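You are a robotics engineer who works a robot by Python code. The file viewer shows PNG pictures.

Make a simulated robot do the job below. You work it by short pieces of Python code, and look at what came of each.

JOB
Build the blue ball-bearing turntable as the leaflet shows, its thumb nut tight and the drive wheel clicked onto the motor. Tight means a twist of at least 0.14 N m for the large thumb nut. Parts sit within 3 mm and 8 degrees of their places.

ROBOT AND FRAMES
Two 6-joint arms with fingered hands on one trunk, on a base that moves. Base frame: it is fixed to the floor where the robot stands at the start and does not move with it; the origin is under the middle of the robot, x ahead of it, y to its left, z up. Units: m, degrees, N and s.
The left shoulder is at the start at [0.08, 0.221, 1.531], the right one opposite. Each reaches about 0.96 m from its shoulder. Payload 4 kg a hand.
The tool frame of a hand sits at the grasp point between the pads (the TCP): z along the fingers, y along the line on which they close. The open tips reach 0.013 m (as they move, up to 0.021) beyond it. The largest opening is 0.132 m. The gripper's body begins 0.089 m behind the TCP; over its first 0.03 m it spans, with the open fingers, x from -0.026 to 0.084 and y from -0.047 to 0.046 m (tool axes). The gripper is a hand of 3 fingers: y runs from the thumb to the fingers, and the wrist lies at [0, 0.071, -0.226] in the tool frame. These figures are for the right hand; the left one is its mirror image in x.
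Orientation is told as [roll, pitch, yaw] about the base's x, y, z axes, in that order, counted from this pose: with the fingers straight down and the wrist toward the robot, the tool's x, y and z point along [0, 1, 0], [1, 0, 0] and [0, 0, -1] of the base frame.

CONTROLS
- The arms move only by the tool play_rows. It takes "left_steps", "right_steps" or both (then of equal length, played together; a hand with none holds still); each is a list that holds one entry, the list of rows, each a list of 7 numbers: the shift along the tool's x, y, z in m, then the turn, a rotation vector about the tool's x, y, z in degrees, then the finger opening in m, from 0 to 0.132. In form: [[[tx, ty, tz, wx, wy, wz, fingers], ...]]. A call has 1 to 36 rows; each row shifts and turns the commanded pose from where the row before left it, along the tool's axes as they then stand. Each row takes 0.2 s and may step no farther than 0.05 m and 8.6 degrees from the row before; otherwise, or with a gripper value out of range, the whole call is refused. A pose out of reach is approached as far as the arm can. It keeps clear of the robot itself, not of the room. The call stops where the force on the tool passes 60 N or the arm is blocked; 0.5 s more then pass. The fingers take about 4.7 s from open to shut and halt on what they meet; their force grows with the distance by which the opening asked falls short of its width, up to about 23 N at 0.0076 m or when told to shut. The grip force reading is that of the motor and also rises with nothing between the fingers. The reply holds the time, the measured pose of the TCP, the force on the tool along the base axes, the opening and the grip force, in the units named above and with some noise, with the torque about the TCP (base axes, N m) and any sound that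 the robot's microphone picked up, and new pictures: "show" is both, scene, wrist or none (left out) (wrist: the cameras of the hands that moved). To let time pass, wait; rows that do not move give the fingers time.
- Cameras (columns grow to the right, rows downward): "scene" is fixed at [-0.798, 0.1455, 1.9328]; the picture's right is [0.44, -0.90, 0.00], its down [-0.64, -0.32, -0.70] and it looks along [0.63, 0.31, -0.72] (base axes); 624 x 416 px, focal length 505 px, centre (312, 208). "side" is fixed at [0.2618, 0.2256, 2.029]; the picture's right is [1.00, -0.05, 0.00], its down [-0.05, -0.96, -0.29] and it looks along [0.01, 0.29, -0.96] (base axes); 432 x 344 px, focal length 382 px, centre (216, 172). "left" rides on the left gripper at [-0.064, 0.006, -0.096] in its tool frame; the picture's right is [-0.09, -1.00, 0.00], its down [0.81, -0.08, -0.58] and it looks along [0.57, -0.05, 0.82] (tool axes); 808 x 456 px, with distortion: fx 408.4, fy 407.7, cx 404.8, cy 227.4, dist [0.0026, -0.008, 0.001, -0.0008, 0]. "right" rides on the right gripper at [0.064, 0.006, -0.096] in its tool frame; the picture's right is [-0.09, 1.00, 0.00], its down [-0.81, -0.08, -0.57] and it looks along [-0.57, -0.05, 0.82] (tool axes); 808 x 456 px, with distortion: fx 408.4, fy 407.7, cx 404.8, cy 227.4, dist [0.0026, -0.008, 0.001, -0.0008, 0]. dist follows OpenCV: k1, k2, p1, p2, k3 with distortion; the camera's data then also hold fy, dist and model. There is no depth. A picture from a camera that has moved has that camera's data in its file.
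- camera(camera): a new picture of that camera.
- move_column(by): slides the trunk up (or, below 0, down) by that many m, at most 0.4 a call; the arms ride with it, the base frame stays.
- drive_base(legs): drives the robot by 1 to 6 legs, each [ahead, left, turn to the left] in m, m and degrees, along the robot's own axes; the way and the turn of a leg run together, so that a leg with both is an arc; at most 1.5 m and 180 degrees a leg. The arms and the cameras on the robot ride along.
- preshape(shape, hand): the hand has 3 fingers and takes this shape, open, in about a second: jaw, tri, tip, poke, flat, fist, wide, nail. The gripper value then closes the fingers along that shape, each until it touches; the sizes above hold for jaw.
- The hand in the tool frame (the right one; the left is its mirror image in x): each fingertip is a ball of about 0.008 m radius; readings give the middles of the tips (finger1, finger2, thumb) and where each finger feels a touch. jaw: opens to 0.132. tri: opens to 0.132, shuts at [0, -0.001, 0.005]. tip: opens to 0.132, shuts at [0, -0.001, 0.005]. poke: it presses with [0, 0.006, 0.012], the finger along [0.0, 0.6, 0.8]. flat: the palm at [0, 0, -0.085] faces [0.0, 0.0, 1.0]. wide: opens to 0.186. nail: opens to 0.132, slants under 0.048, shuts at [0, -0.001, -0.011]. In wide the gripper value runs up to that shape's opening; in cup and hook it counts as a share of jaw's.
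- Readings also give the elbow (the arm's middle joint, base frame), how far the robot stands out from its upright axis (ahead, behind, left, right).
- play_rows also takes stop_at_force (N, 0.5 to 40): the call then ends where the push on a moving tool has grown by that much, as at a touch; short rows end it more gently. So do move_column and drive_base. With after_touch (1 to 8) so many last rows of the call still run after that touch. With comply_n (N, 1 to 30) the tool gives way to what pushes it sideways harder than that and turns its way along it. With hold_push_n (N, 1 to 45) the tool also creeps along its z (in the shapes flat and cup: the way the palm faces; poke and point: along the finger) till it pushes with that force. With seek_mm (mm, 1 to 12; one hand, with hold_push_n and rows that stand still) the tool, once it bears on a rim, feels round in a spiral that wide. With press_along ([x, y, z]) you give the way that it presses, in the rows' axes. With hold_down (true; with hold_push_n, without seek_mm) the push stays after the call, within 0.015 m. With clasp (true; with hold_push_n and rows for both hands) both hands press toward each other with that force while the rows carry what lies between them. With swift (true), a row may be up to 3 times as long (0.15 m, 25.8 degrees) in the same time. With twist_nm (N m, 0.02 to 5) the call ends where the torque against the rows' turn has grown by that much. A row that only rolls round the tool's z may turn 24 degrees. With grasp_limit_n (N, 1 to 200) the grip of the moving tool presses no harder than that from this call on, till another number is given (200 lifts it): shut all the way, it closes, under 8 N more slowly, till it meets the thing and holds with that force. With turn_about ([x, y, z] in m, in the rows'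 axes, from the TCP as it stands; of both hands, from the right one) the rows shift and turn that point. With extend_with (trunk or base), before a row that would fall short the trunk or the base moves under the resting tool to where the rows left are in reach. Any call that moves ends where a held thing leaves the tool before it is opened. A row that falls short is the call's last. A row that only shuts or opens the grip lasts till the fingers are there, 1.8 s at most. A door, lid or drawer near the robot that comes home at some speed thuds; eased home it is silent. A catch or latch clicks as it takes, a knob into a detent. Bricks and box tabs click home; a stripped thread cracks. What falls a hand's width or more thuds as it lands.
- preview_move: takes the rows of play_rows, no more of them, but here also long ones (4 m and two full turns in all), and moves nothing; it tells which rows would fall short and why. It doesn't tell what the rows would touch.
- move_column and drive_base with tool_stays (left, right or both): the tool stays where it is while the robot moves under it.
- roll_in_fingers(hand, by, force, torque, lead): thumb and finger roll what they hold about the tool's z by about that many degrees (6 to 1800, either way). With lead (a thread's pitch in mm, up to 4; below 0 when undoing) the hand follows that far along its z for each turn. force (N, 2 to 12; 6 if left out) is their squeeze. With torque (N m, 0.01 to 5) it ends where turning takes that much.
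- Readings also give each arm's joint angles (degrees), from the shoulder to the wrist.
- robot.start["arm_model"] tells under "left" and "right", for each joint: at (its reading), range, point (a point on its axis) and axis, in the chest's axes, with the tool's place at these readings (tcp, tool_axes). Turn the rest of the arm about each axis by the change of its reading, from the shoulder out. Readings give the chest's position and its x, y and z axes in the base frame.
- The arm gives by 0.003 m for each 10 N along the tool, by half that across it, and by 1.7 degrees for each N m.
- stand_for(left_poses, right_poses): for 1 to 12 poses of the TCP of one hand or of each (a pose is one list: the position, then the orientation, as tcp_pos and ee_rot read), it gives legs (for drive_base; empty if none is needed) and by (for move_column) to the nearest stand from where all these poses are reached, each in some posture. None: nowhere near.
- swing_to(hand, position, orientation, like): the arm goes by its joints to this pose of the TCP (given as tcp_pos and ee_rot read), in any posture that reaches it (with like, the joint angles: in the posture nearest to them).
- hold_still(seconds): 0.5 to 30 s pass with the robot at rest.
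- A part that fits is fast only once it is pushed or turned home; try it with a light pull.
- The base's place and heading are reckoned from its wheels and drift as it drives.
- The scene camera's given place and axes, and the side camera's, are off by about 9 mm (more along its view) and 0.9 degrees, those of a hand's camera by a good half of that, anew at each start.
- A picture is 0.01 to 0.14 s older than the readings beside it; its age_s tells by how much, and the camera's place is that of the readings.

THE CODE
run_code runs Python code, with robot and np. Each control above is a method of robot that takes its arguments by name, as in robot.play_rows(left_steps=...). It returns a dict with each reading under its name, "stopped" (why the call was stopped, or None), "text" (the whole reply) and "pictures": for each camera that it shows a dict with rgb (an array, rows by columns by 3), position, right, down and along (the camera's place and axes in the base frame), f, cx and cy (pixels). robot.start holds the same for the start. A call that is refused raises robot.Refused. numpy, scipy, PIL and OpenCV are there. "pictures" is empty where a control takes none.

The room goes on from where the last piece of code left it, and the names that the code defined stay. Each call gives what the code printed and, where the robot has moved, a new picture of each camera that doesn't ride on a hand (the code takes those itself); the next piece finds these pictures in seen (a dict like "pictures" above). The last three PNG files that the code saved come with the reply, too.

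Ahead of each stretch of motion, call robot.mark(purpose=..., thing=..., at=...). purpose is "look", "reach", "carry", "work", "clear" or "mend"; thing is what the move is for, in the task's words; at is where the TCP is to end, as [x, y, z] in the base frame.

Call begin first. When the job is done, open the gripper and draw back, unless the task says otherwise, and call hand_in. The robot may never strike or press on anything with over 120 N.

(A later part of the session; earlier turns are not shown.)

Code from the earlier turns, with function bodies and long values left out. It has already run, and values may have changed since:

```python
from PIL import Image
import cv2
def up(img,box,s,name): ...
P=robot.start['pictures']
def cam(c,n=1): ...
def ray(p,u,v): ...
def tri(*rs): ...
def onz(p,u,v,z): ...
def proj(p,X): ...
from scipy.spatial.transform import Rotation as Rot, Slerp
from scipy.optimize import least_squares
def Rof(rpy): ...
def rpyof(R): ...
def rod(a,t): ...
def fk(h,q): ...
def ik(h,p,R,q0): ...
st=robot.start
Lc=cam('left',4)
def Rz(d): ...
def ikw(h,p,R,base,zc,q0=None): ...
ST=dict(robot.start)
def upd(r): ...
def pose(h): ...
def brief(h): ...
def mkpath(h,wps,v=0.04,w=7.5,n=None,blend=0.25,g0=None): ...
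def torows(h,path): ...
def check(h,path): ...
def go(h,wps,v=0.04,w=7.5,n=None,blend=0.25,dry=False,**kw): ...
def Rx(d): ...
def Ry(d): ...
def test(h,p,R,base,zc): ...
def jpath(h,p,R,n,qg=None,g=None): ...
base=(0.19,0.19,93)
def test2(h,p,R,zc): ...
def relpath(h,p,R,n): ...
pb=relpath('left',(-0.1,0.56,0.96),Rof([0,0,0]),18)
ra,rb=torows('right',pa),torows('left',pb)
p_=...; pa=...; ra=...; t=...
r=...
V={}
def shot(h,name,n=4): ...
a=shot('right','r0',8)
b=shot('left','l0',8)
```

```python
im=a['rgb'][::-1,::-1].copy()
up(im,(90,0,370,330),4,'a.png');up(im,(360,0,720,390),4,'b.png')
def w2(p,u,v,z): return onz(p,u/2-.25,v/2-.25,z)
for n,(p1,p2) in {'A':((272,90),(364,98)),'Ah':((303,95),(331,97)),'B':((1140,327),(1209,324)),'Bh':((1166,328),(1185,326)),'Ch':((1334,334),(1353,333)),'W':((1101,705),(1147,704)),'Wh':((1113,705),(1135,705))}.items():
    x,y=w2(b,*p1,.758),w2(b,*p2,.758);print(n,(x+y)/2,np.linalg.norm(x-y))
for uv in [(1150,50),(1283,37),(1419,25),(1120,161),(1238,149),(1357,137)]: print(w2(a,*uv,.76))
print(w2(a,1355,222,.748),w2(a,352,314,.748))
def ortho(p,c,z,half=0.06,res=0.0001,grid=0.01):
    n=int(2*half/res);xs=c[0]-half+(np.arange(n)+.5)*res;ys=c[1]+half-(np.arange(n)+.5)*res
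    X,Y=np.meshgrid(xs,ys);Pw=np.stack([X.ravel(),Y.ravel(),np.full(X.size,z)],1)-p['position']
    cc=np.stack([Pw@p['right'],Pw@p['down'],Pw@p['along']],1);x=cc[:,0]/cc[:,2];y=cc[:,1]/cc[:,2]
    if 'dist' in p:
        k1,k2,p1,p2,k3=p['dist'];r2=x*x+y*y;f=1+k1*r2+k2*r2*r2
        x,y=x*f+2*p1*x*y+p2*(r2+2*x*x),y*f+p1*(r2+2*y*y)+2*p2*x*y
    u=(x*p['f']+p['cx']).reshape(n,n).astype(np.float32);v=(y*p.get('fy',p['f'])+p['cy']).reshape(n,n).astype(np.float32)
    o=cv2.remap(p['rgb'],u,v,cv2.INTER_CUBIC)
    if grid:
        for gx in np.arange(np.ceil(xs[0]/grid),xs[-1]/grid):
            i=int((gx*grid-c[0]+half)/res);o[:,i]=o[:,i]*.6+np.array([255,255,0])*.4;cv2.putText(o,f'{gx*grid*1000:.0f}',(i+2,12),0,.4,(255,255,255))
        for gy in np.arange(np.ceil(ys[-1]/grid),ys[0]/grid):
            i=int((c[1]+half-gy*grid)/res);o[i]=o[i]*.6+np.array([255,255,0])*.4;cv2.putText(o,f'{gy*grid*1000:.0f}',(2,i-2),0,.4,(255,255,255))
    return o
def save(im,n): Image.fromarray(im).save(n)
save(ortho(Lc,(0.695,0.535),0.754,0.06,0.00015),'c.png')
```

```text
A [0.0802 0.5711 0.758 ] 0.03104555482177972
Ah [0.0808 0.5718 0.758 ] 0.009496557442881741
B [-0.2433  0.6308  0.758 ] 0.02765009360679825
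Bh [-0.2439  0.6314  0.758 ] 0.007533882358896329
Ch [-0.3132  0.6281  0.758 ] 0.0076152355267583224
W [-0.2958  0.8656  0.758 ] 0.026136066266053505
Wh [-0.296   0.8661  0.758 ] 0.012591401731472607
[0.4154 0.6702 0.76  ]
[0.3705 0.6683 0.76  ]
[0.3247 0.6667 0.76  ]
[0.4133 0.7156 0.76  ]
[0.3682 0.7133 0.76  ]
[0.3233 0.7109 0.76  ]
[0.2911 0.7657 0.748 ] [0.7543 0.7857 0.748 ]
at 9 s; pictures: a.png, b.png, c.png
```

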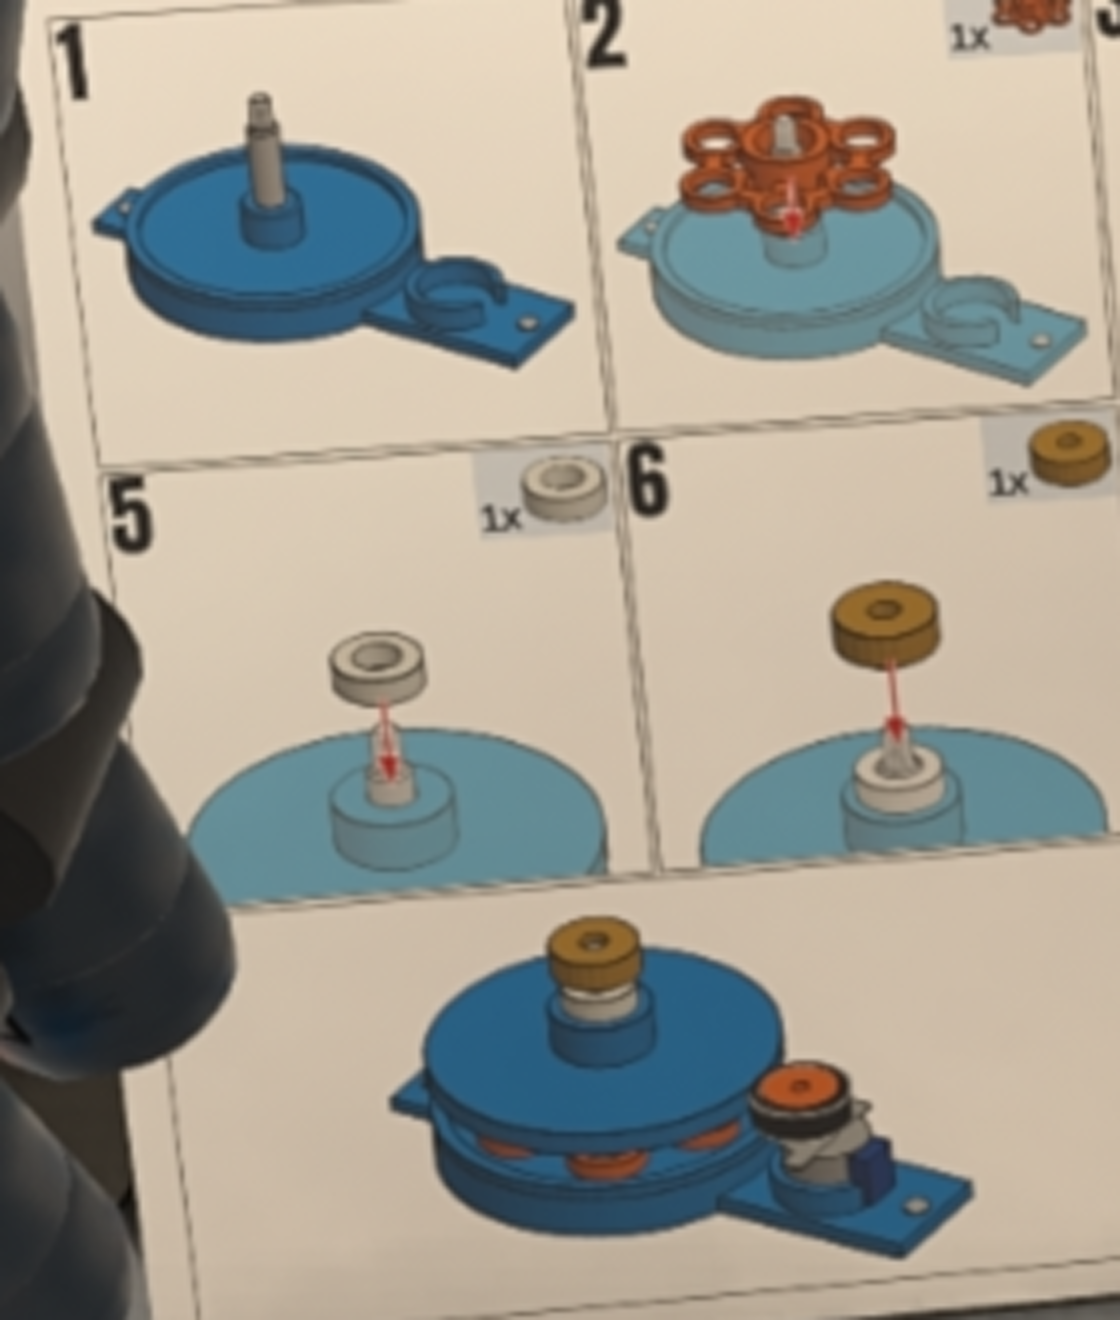

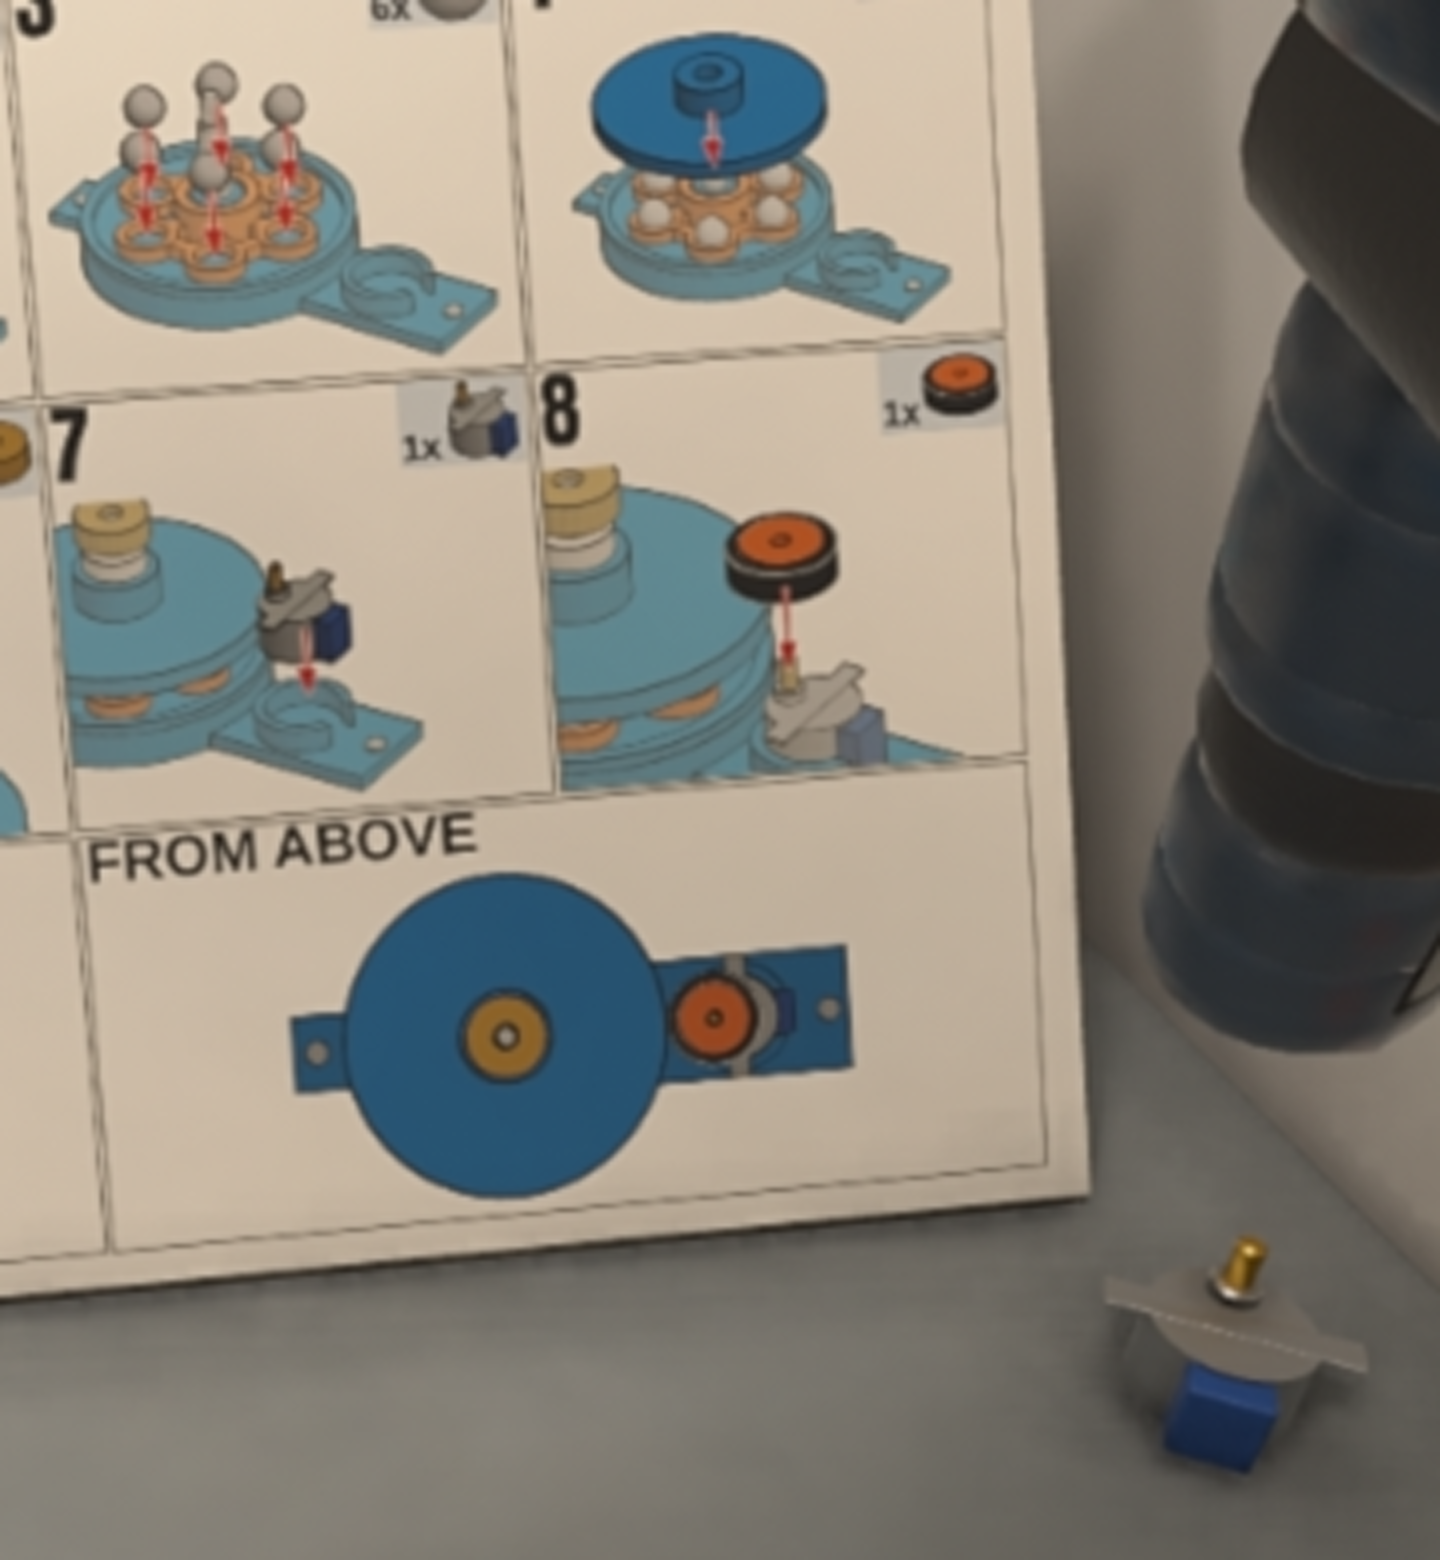

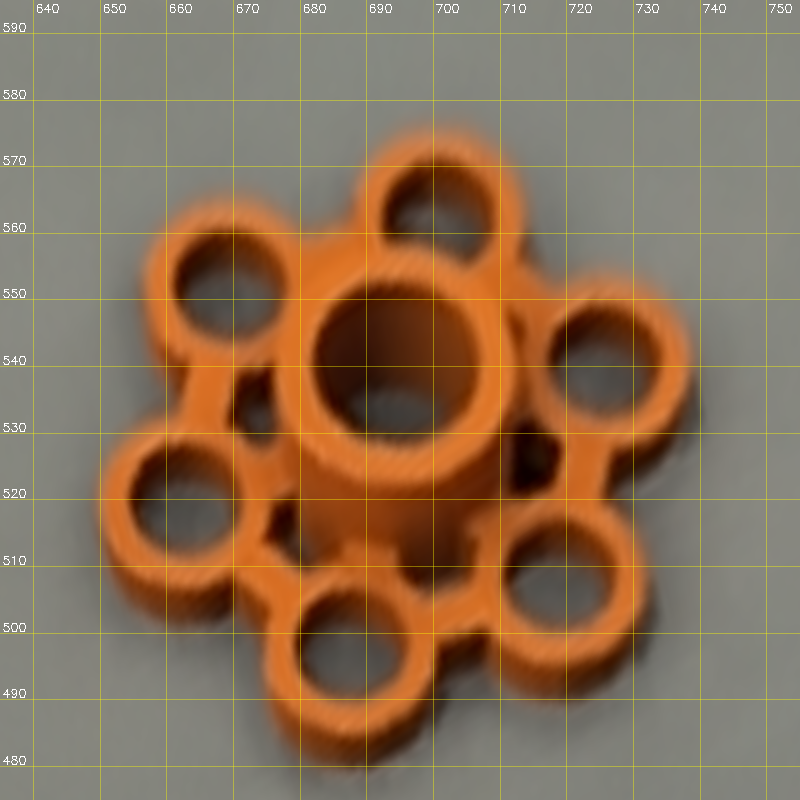

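```python
robot.mark(purpose='reach',thing='orange ball cage',at=[0.685,0.525,0.845])
go('right',[((0.685,0.525,0.845),Rof([0,0,195]),0.062)],v=0.03,w=5)
a=shot('right','r1');up(a['rgb'],(0,0,808,456),2,'a.png');print(ST['right_fingertips'])
save(ortho(a,(0.685,0.535),0.76,0.06,0.00015),'b.png')
```

```text
right rows 9 min margin 30.2 [ 20. -22.   0. 117. -34. -66. -97.] err 0.0 end [  45.  -10.    0.   92.  -27.  -50. -136.]
t=11.4 right: p=[0.6871, 0.5234, 0.8438] r=[-0.2, -0.2, -165.3] F=[1.4, -0.2, 0.1] T=[0.0, 0.0, -0.02] w=0.0612 g=0.0 stop=None ["right joints allow a turn about the tool's z of: [120.0, -20.0]"]
[[0.0114, 0.0385, 0.0049], [-0.0125, 0.0379, 0.0045], [0.0004, -0.0406, 0.004]]
at 11 s; pictures: scene, side, a.png, b.png
```

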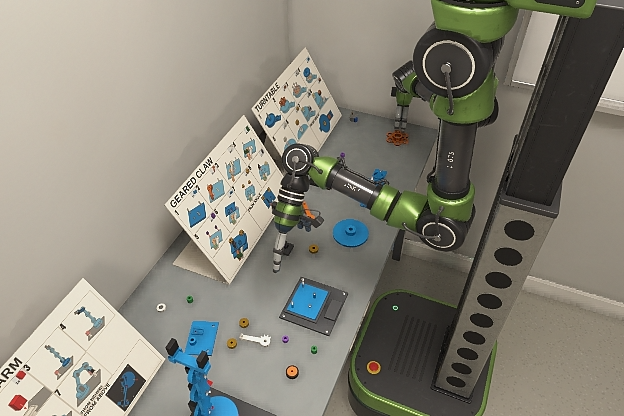

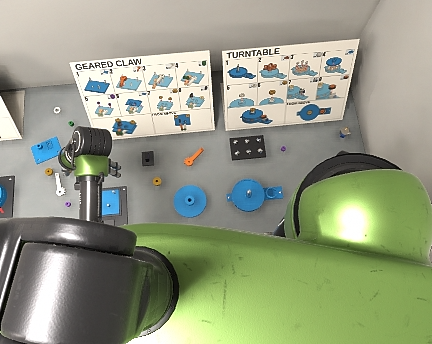

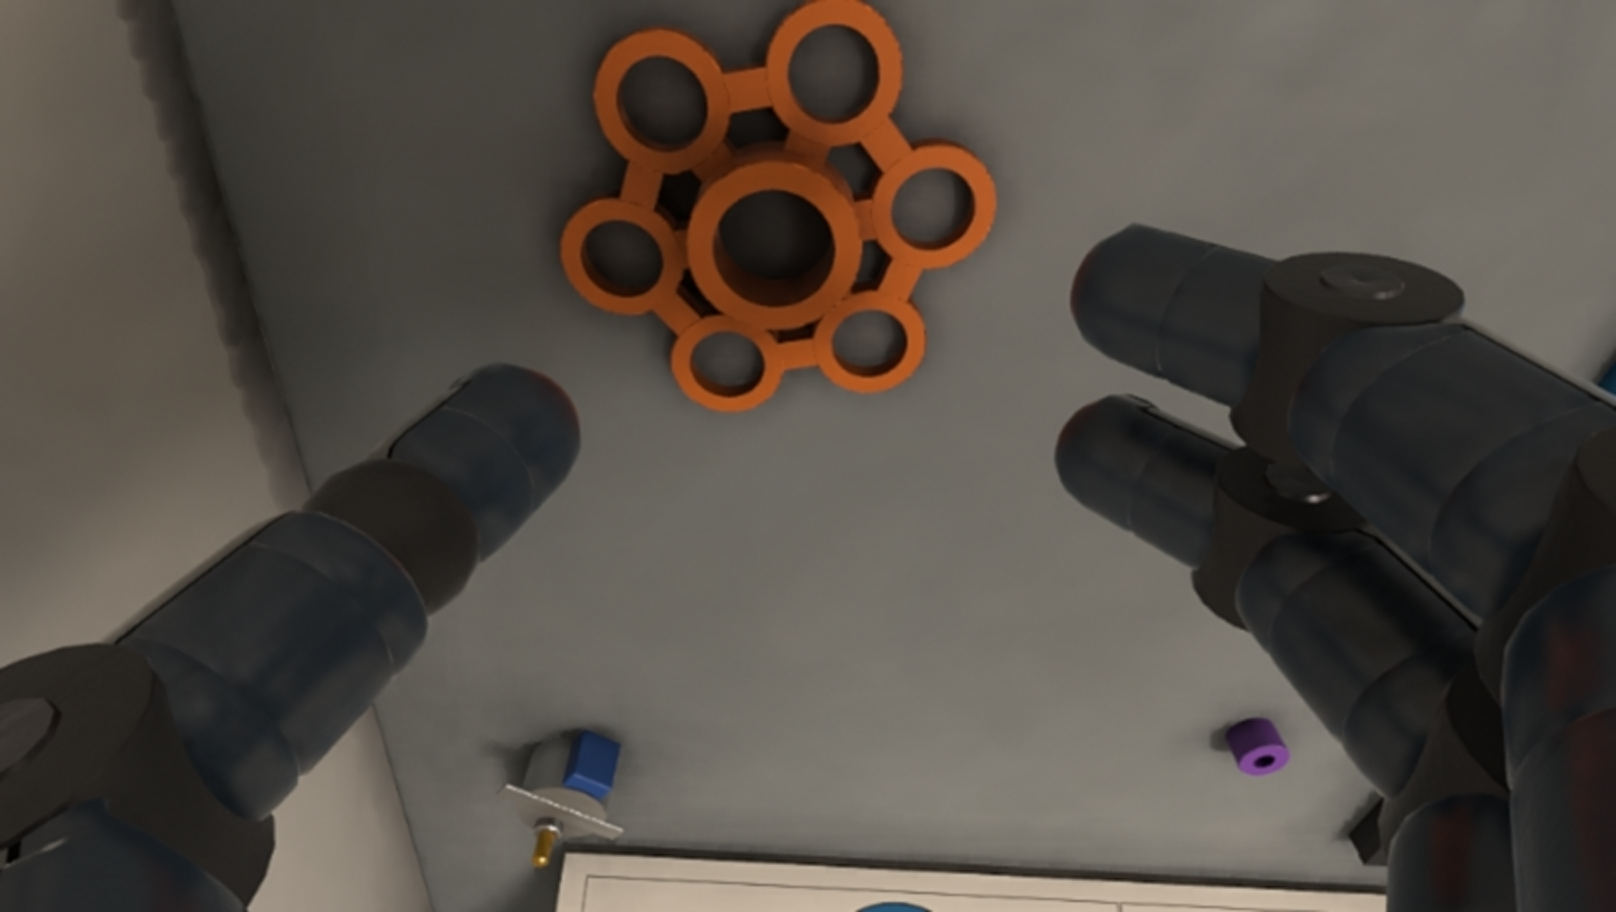

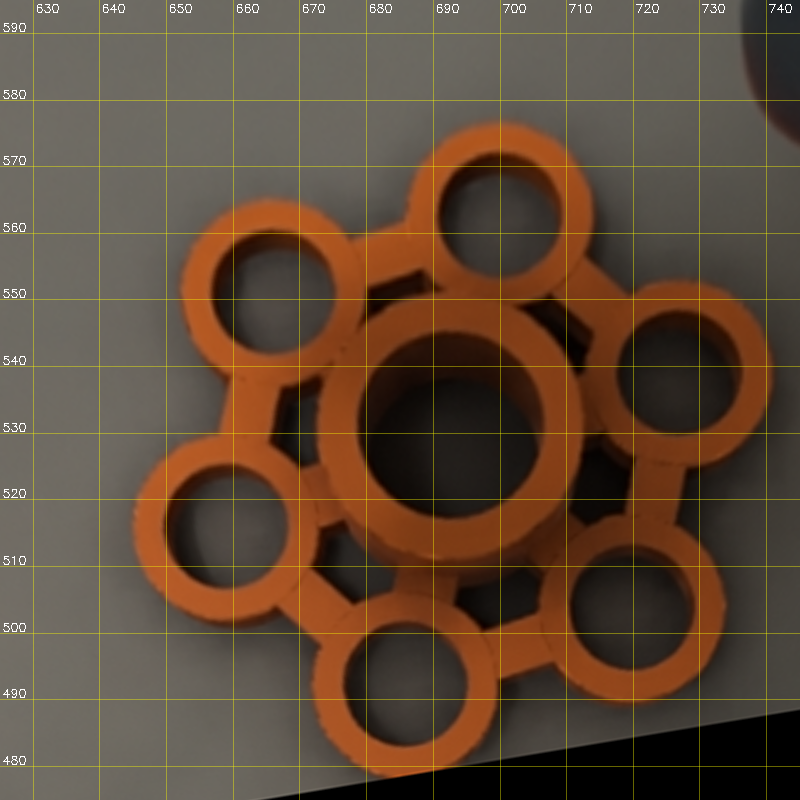

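```python
def h2(uv): return (uv[0]/2-.25,uv[1]/2-.25)
for n,(u0,u1) in {'shaft':((270,287),(541,860)),'purple':((877,75),(1264,761)),'leaf':((352,314),(565,853)),'leafin':((373,330),(586,876)),'tray':((1051,197),(1362,865)),'mid':((842,286),(1119,902))}.items():
    print(n,tri(ray(V['r0'],*h2(u0)),ray(V['r1'],*h2(u1))))
def tipov(p,s=2):
    o=cv2.resize(p['rgb'],None,fx=s,fy=s,interpolation=cv2.INTER_CUBIC);o=np.clip((o/255.)**.6*255,0,255).astype(np.uint8)
    t,R=p['tcp']
    for tp in p['tips']:
        X=t+R@tp;d=X-p['position'];d/=np.linalg.norm(d);e1=np.cross(d,[1,0,0.]);e1/=np.linalg.norm(e1);e2=np.cross(d,e1)
        an=np.linspace(0,2*np.pi,40);uv=proj(p,X+0.008*(np.outer(np.cos(an),e1)+np.outer(np.sin(an),e2)))
        cv2.polylines(o,[np.round((uv+.5)*s-.5).astype(np.int32)],True,(0,255,0),1)
    return o
save(tipov(V['r1']),'a.png');save(tipov(V['r0']),'b.png');save(tipov(V['l0']),'c.png')
for k in V:
    p=V[k];t,R=p['tcp'];print(k,R.T@(p['position']-t),R.T@p['right'],R.T@p['along'])
```

```text
shaft (array([0.7347, 0.715 , 0.8054]), [np.float64(0.0031959300001185922), np.float64(0.0031959300001185094)])
purple (array([0.5131, 0.662 , 0.783 ]), [np.float64(0.0031519575930263758), np.float64(0.0031519575930262895)])
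leaf (array([0.7335, 0.7576, 0.7798]), [np.float64(0.00358317002029312), np.float64(0.003583170020293267)])
leafin (array([0.725 , 0.7618, 0.7855]), [np.float64(0.0033092858258102027), np.float64(0.0033092858258102916)])
tray (array([0.4468, 0.7152, 0.7833]), [np.float64(0.0032860075740815792), np.float64(0.0032860075740814014)])
mid (array([0.5252, 0.7547, 0.7832]), [np.float64(0.00298201708968814), np.float64(0.0029820170896881003)])
r0 [ 0.0643  0.0073 -0.0969] [-0.0926  0.9957 -0.0027] [-0.5729 -0.051   0.8181]
l0 [-0.064   0.0052 -0.0974] [-0.0935 -0.9957  0.0014] [ 0.5727 -0.0526  0.818 ]
r1 [ 0.0625  0.007  -0.0966] [-0.0903  0.9959  0.0001] [-0.5735 -0.0521  0.8175]
at 11 s; pictures: a.png, b.png, c.png
```

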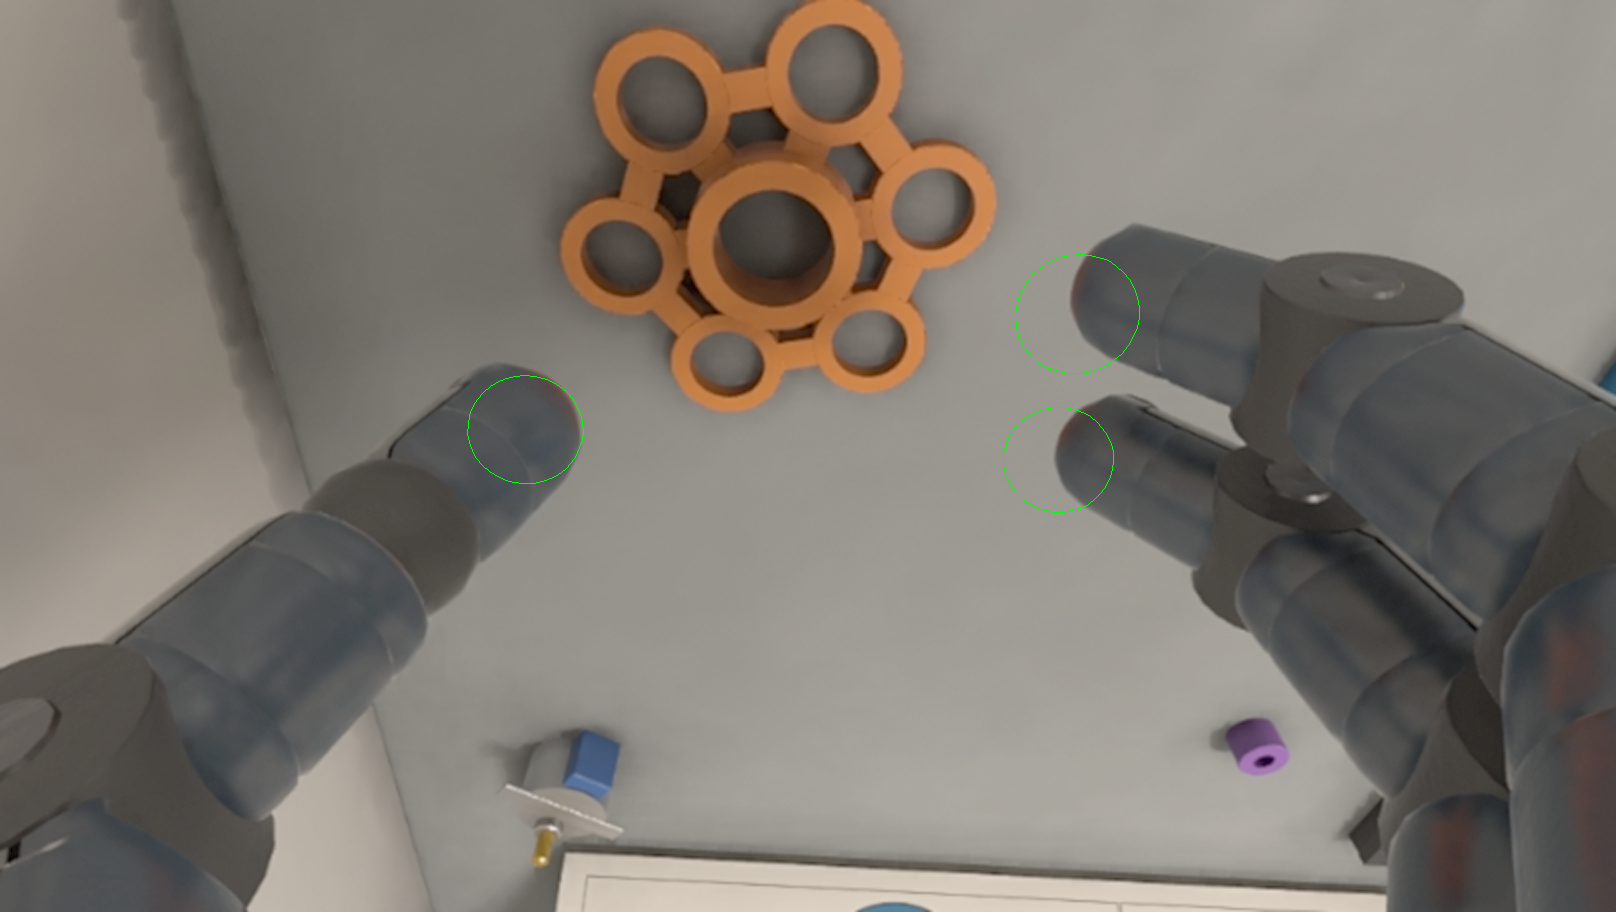

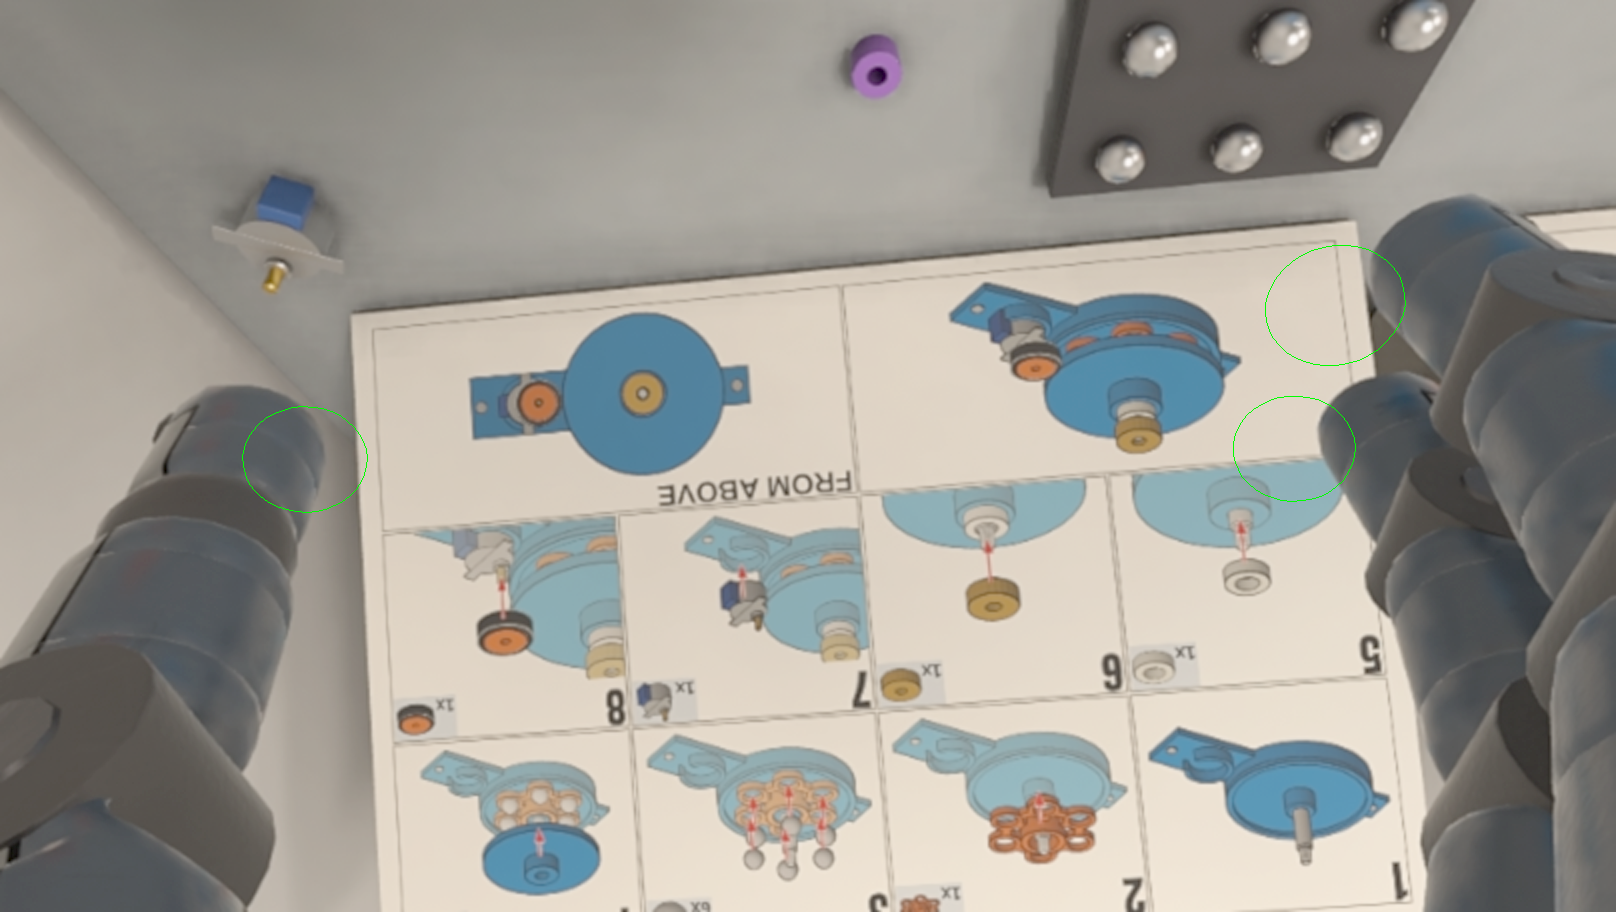

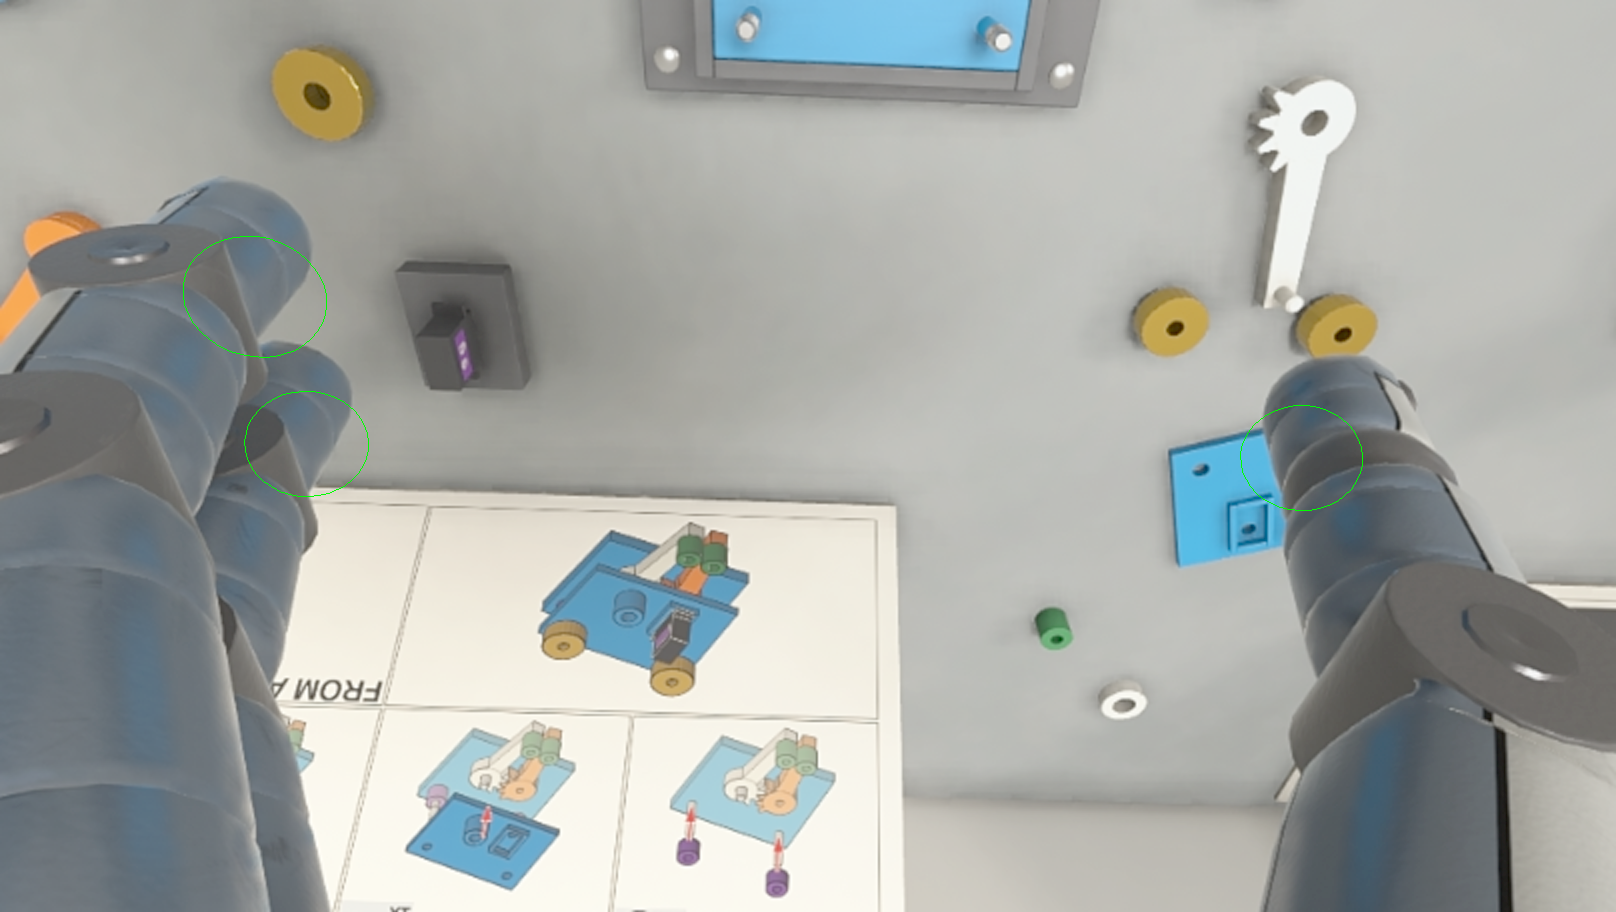

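```python
ps=[robot.camera(camera='right') for i in range(6)]
print(ps[0].keys())
print(np.array([np.r_[x['pictures']['right']['position'],x['pictures']['right']['along']] for x in ps]))
def camR(p): return Rot.from_matrix(np.stack([p['right'],p['down'],p['along']],1)).as_matrix()
CAL={'right':np.zeros(6),'left':np.zeros(6)}
def corr(p,c=None,dv=None):
    c=CAL[p['h']] if c is None else c
    Rc=camR(p);q=dict(p);pos=p['position']+Rc@c[:3];Rn=Rc@Rot.from_rotvec(c[3:]).as_matrix()
    if dv is not None: pos=pos+dv[:3];Rn=Rot.from_rotvec(dv[3:]).as_matrix()@Rn
    q['position']=pos;q['right'],q['down'],q['along']=Rn.T;return q
OBS={'right':{},'left':{}};TIPO={'right':[],'left':[]}
def add(view,**kw):
    for k,uv in kw.items(): OBS[V[view]['h']].setdefault(k,{})[view]=h2(uv)
add('r0',shaft=(270,287),purple=(877,75),leaf=(352,314),leafin=(373,330),tray=(1051,197),mid=(842,286))
add('r1',shaft=(541,860),purple=(1264,761),leaf=(565,853),leafin=(586,876),tray=(1362,865),mid=(1119,902))
TIPO['right']+=[('r1',2,[(535,371),(560,387),(575,408),(580,432),(575,457),(562,474)]),('r1',0,[(1100,241),(1082,261),(1072,290),(1076,322),(1092,345),(1110,356)]),('r1',1,[(1085,406),(1066,424),(1056,452),(1060,480),(1078,502)]),
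('r0',2,[(270,389),(298,404),(317,427),(325,455),(322,478)]),('r0',0,[(1420,205),(1394,222),(1376,248),(1372,272),(1380,300)]),('r0',1,[(1360,380),(1336,394),(1321,416),(1319,438),(1328,463)])]
DV={};PT={}
def bundle(h,show=True,rt=0.008,wt=0.0006):
    ob={k:v for k,v in OBS[h].items() if len(v)>1};names=list(ob);views=sorted({v for o in ob.values() for v in o})
    X0=[tri(*[ray(corr(V[v]),*uv) for v,uv in ob[k].items()])[0] for k in names]
    nv=len(views)
    loc={}
    for k in names:
        for v,uv in ob[k].items():
            d=camR(V[v]).T@ray(V[v],*uv)[1];loc[k,v]=d[:2]/d[2]
    sgn=1 if h=='right' else -1
    Mp,MR=MOUNT[h]
    tl=[(np.array([camR(V[v]).T@ray(V[v],*h2(uv))[1] for uv in pts]),V[v]['tips'][i]) for v,i,pts in TIPO[h]]
    def f(x,parts=False):
        c=x[:6];dv=x[6:6+6*nv].reshape(nv,6);X=x[6+6*nv:].reshape(-1,3)
        C={v:corr(V[v],c,dv[i]) for i,v in enumerate(views)};r1=[];r2=[]
        for j,k in enumerate(names):
            for v in ob[k]:
                q=C[v];d=X[j]-q['position'];r1+=list((np.array([d@q['right'],d@q['down']])/(d@q['along'])-loc[k,v])*408/0.6)
        o=Mp+MR@c[:3];Rn=MR@Rot.from_rotvec(c[3:]).as_matrix()
        for ds,tp in tl: r2+=list((np.linalg.norm(np.cross(tp-o,ds@Rn.T),axis=1)-rt)/wt)
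        r3=np.r_[c/[.005,.005,.01,.01,.01,.01],(dv/[.0005,.0005,.0005,.002,.002,.002]).ravel()]
        return (np.array(r1),np.array(r2),r3) if parts else np.r_[r1,r2,r3]
    s=least_squares(f,np.r_[CAL[h],np.zeros(6*nv),np.ravel(X0)],x_scale=0.001,loss='soft_l1',f_scale=2)
    CAL[h]=s.x[:6]
    for i,v in enumerate(views): DV[v]=s.x[6+6*i:12+6*i]
    for j,k in enumerate(names): PT[h,k]=s.x[6+6*nv:].reshape(-1,3)[j]
    if show:
        sd=np.sqrt(np.diag(np.linalg.inv(s.jac.T@s.jac)))
        print('cal mm',CAL[h][:3]*1e3,'deg',np.degrees(CAL[h][3:]),'sd',sd[:3]*1e3,np.degrees(sd[3:6]));print('rms',[round(float(np.sqrt(np.mean(r**2))),2) if len(r) else None for r in f(s.x,True)])
        for v in views: print(v,np.round(DV[v][:3]*1e3,1),np.round(np.degrees(DV[v][3:]),2))
        for k in names: print(k,PT[h,k])
MOUNT={}
for h in('right','left'):
    vs=[p for p in V.values() if p['h']==h]+[dict(P[h],tcp=(np.array(st[h+'_tcp_pos']),Rof(st[h+'_ee_rot'])))]
    MOUNT[h]=(np.array([0.064 if h=='right' else -0.064,0.006,-0.096]),Rot.from_matrix([p['tcp'][1].T@camR(p) for p in vs]).mean().as_matrix())
bundle('right')
```

```text
dict_keys(['stopped', 'text', 'taken', 'pictures'])
[[ 0.6966  0.4609  0.9402 -0.0986  0.57   -0.8157]
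 [ 0.6966  0.4609  0.9402 -0.0986  0.57   -0.8157]
 [ 0.6966  0.4609  0.9402 -0.0986  0.57   -0.8157]
 [ 0.6966  0.4609  0.9402 -0.0986  0.57   -0.8157]
 [ 0.6966  0.4609  0.9402 -0.0986  0.57   -0.8157]
 [ 0.6966  0.4609  0.9402 -0.0986  0.57   -0.8157]]
cal mm [2.4444 2.287  0.4326] deg [-0.3693  0.7745  0.1694] sd [1.4621 1.0856 0.6705] [0.5132 0.5525 0.2356]
rms [0.29, 4.42, 1.23]
r0 [0.4 0.5 0.6] [ 0.32 -0.18 -0.07]
r1 [-0.4 -0.5 -0.6] [-0.26  0.04  0.19]
shaft [0.7298 0.7227 0.8049]
purple [0.507  0.6643 0.787 ]
leaf [0.728  0.766  0.7791]
leafin [0.7193 0.7699 0.7851]
tray [0.4405 0.7166 0.7884]
mid [0.518  0.7578 0.7871]
at 11 s; pictures: none, as the robot has not moved
```

```python
CAL['right']=np.array([-.004,.001,.011,0,0,0]);bundle('right')
def C(v): return corr(V[v],None,DV.get(v))
save(np.vstack([tipov(corr(V['r1']),1.5),tipov(corr(V['r0']),1.5)]),'a.png')
```

```text
cal mm [-2.8831  1.0416 15.2052] deg [-0.231   0.2966  0.2469] sd [0.8282 0.8683 0.3715] [0.4656 0.3642 0.1601]
rms [0.27, 0.51, 0.56]
r0 [0.2 0.1 0.2] [ 0.08 -0.08 -0.02]
r1 [-0.2 -0.1 -0.2] [-0.08  0.03  0.05]
shaft [0.7372 0.7313 0.7933]
purple [0.5132 0.6757 0.7731]
leaf [0.7358 0.7746 0.7675]
leafin [0.7271 0.7786 0.7734]
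tray [0.4462 0.7294 0.7738]
mid [0.5251 0.7694 0.7735]
at 11 s; pictures: a.png
```

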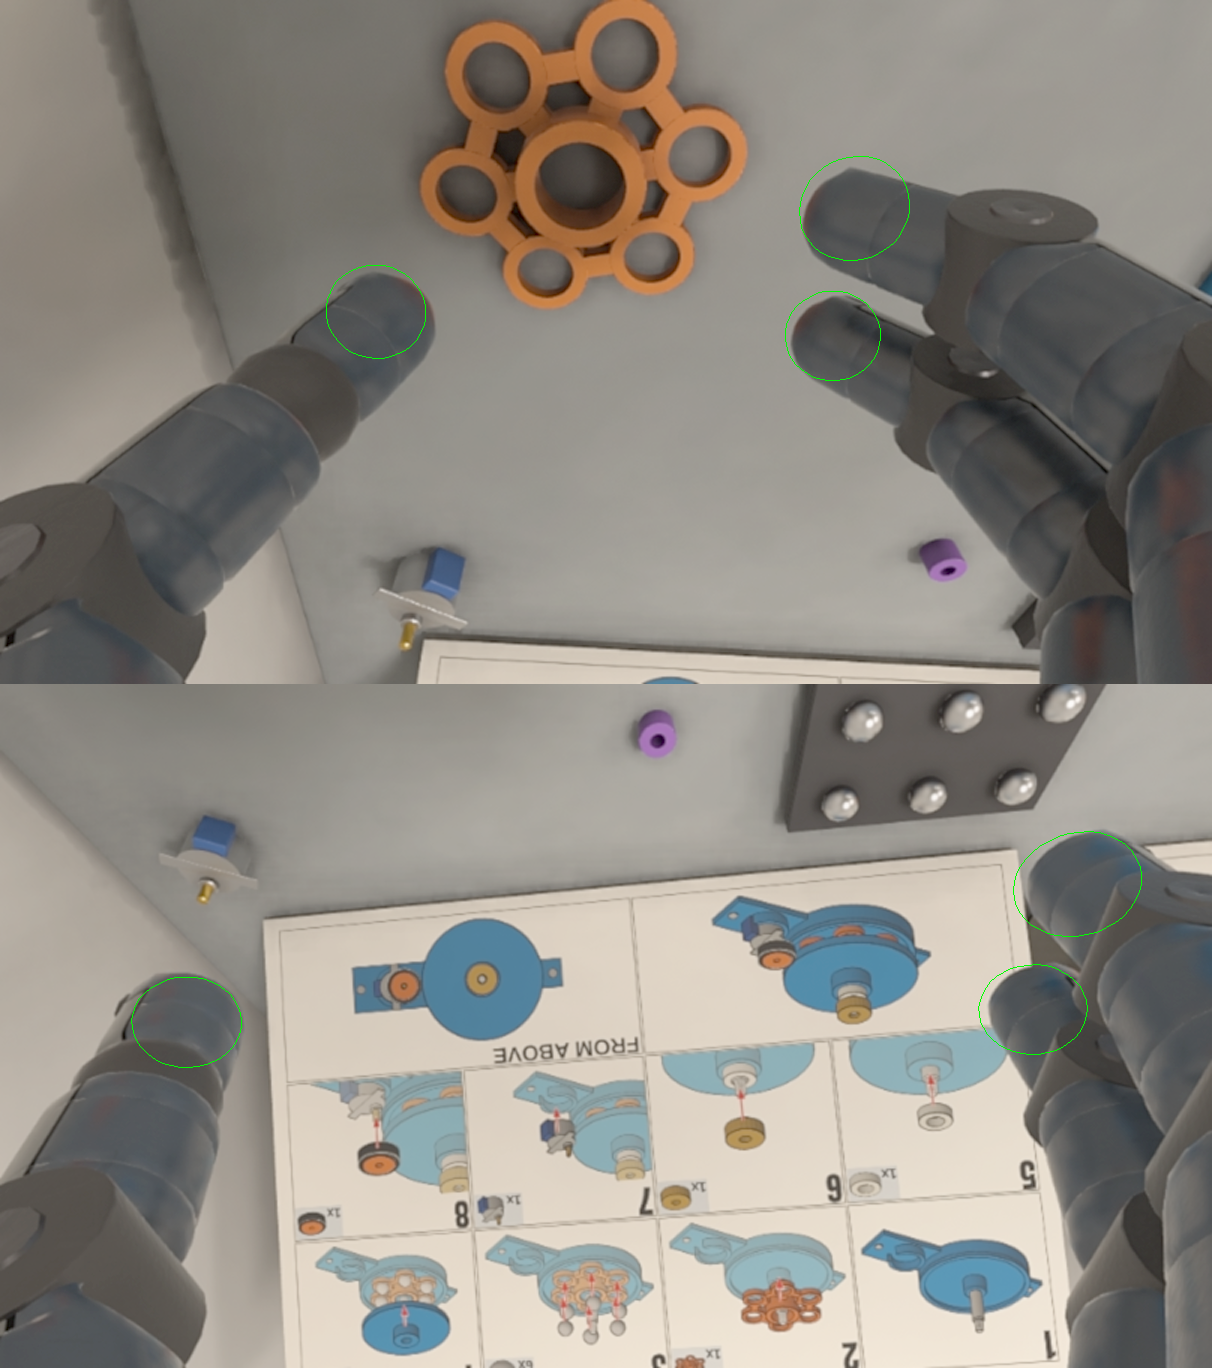

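```python
from scipy.ndimage import map_coordinates, gaussian_filter1d
def fuse(p):
    if 'raw' in p: return
    p['raw']=(p['position'].copy(),camR(p));Mp,MR=MOUNT[p['h']];t,R=p['tcp'];p['tcpraw']=(t,R)
    Rc=Rot.from_matrix([camR(p),R@MR]).mean().as_matrix();R=Rc@MR.T
    p['position']=(p['position']+t+R@Mp)/2;p['right'],p['down'],p['along']=Rc.T;p['tcp']=(p['position']-R@Mp,R)
for v in V.values(): fuse(v)
def shot(h,name,n=4):
    p=cam(h,n);p['tcp']=pose(h);p['w']=ST[h+'_gripper_width'];p['tips']=np.array(ST[h+'_fingertips']);p['h']=h;V[name]=p;fuse(p)
    print(name,'fused tcp',p['tcp'][0],rpyof(p['tcp'][1]).round(2),'raw diff',np.round((p['tcpraw'][1].T@(p['raw'][0]-p['tcpraw'][0])-MOUNT[h][0])*1e3,1))
    ST[h+'_tcp_pos']=[round(float(x),5) for x in p['tcp'][0]];ST[h+'_ee_rot']=[round(float(x),2) for x in rpyof(p['tcp'][1])]
    return p
bundle('right',False)
def fitc(p,c,z,r,span=0.0015,arc=(0,360),it=3,fixr=False,ret=False):
    img=p['rgb'].astype(float);c=np.array(c[:2],float)
    arcs=arc if isinstance(arc,list) else [arc]
    an=np.radians(np.concatenate([np.arange(a0,a1,4.) for a0,a1 in arcs]));dirs=np.stack([np.cos(an),np.sin(an)],1)
    for k in range(it):
        rs=np.linspace(r-span,r+span,41);xy=c+dirs[:,None]*rs[None,:,None]
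        uv=proj(p,np.c_[xy.reshape(-1,2),np.full(xy.shape[0]*41,z)])
        val=np.stack([map_coordinates(img[...,i],[uv[:,1],uv[:,0]],order=1,mode='nearest') for i in range(3)],1).reshape(len(an),41,3)
        g=np.linalg.norm(gaussian_filter1d(val,2.5,axis=1,order=1,mode='nearest'),axis=2);j=g.argmax(1);pts=xy[np.arange(len(an)),j];w=np.minimum(1,g.max(1)/np.median(g.max(1)))
        s=least_squares(lambda x:w*(np.linalg.norm(pts-x[:2],axis=1)-(r if fixr else x[2]))*1e3,np.r_[c,r],loss='cauchy',f_scale=0.15,x_scale=.001)
        c=s.x[:2];r=r if fixr else s.x[2];span=max(span*.7,0.0009)
    if ret: return c,r,pts
    return c,round(float(r),5),round(float(np.median(abs(s.fun))),3)
a=C('r1')
for z in(0.768,):
    cs=[fitc(a,w2(a,*uv,z),z,0.008) for uv in[(662,102),(834,73),(934,207),(869,340),(727,362),(622,257)]]
    cc=np.mean([c[0] for c in cs],0);print(z,cc,[(round(np.linalg.norm(c[0]-cc),4),round(np.degrees(np.arctan2(*(c[0]-cc)[::-1])),1),c[1]) for c in cs])
for z in(0.776,0.778,0.78): print(z,fitc(a,w2(a,774,246,z),z,0.0115),fitc(a,w2(a,774,246,z),z,0.0165))
print('bottom',fitc(a,cc,0.762,0.0112,arc=(40,150),fixr=True))
```

```text
0.768 [0.6938 0.5295] [(np.float64(0.0318), np.float64(-41.5), 0.00833), (np.float64(0.0319), np.float64(-101.4), 0.00832), (np.float64(0.0318), np.float64(-161.5), 0.00831), (np.float64(0.0319), np.float64(138.5), 0.00833), (np.float64(0.0319), np.float64(78.5), 0.00831), (np.float64(0.0318), np.float64(18.5), 0.00832)]
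0.776 (array([0.6938, 0.5297]), 0.01183, 0.04) (array([0.6937, 0.5297]), 0.01693, 0.072)
0.778 (array([0.6939, 0.5289]), 0.01167, 0.043) (array([0.6938, 0.5289]), 0.01671, 0.069)
0.78 (array([0.6939, 0.5281]), 0.01152, 0.043) (array([0.6939, 0.5281]), 0.01648, 0.069)
bottom (array([0.6937, 0.5307]), 0.0112, 0.123)
at 11 s; pictures: none, as the robot has not moved
```

```python
def yv(yaw): return np.array([np.cos(np.radians(yaw)),np.sin(np.radians(yaw)),0])
tg=np.array([0.6938,0.5295,0.791])-0.001*yv(195)
robot.mark(purpose='reach',thing='orange ball cage',at=[float(tg[0]),float(tg[1]),0.781])
go('right',[(tg+[0,0,0.02],Rof([0,0,195]),0.043),(tg,None,0.043)],v=0.012)
a=shot('right','r2');save(tipov(corr(a)),'a.png');print(tg)
a=C('r2')
for z in(0.774,0.776,0.778): print(z,fitc(a,cc,z,0.0118),fitc(C('r1'),cc,z,0.0118))
```

```text
right rows 6 min margin 36.4 [  46.  -10.    0.   91.  -27.  -49. -136.] err 0.0 end [  46.   -6.    0.   79.  -31.  -42. -130.]
t=12.9 right: p=[0.6931, 0.5287, 0.7911] r=[0.1, 0.3, -164.8] F=[-0.1, 0.1, 0.6] T=[0.03, -0.02, 0.0] w=0.0419 g=0.0 stop=None ["right joints allow a turn about the tool's z of: [330.0, -20.0]"]
r2 fused tcp [0.6928 0.5294 0.7921] [   0.05    0.28 -164.78] raw diff [-1.5  0.2 -1.9]
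[0.6948 0.5298 0.791 ]
0.774 (array([0.6934, 0.5305]), 0.01213, 0.035) (array([0.6937, 0.5305]), 0.01198, 0.044)
0.776 (array([0.6936, 0.5295]), 0.01189, 0.036) (array([0.6938, 0.5297]), 0.01183, 0.043)
0.778 (array([0.6938, 0.5284]), 0.01166, 0.036) (array([0.6939, 0.5289]), 0.01167, 0.044)
at 13 s; pictures: scene, side, a.png
```

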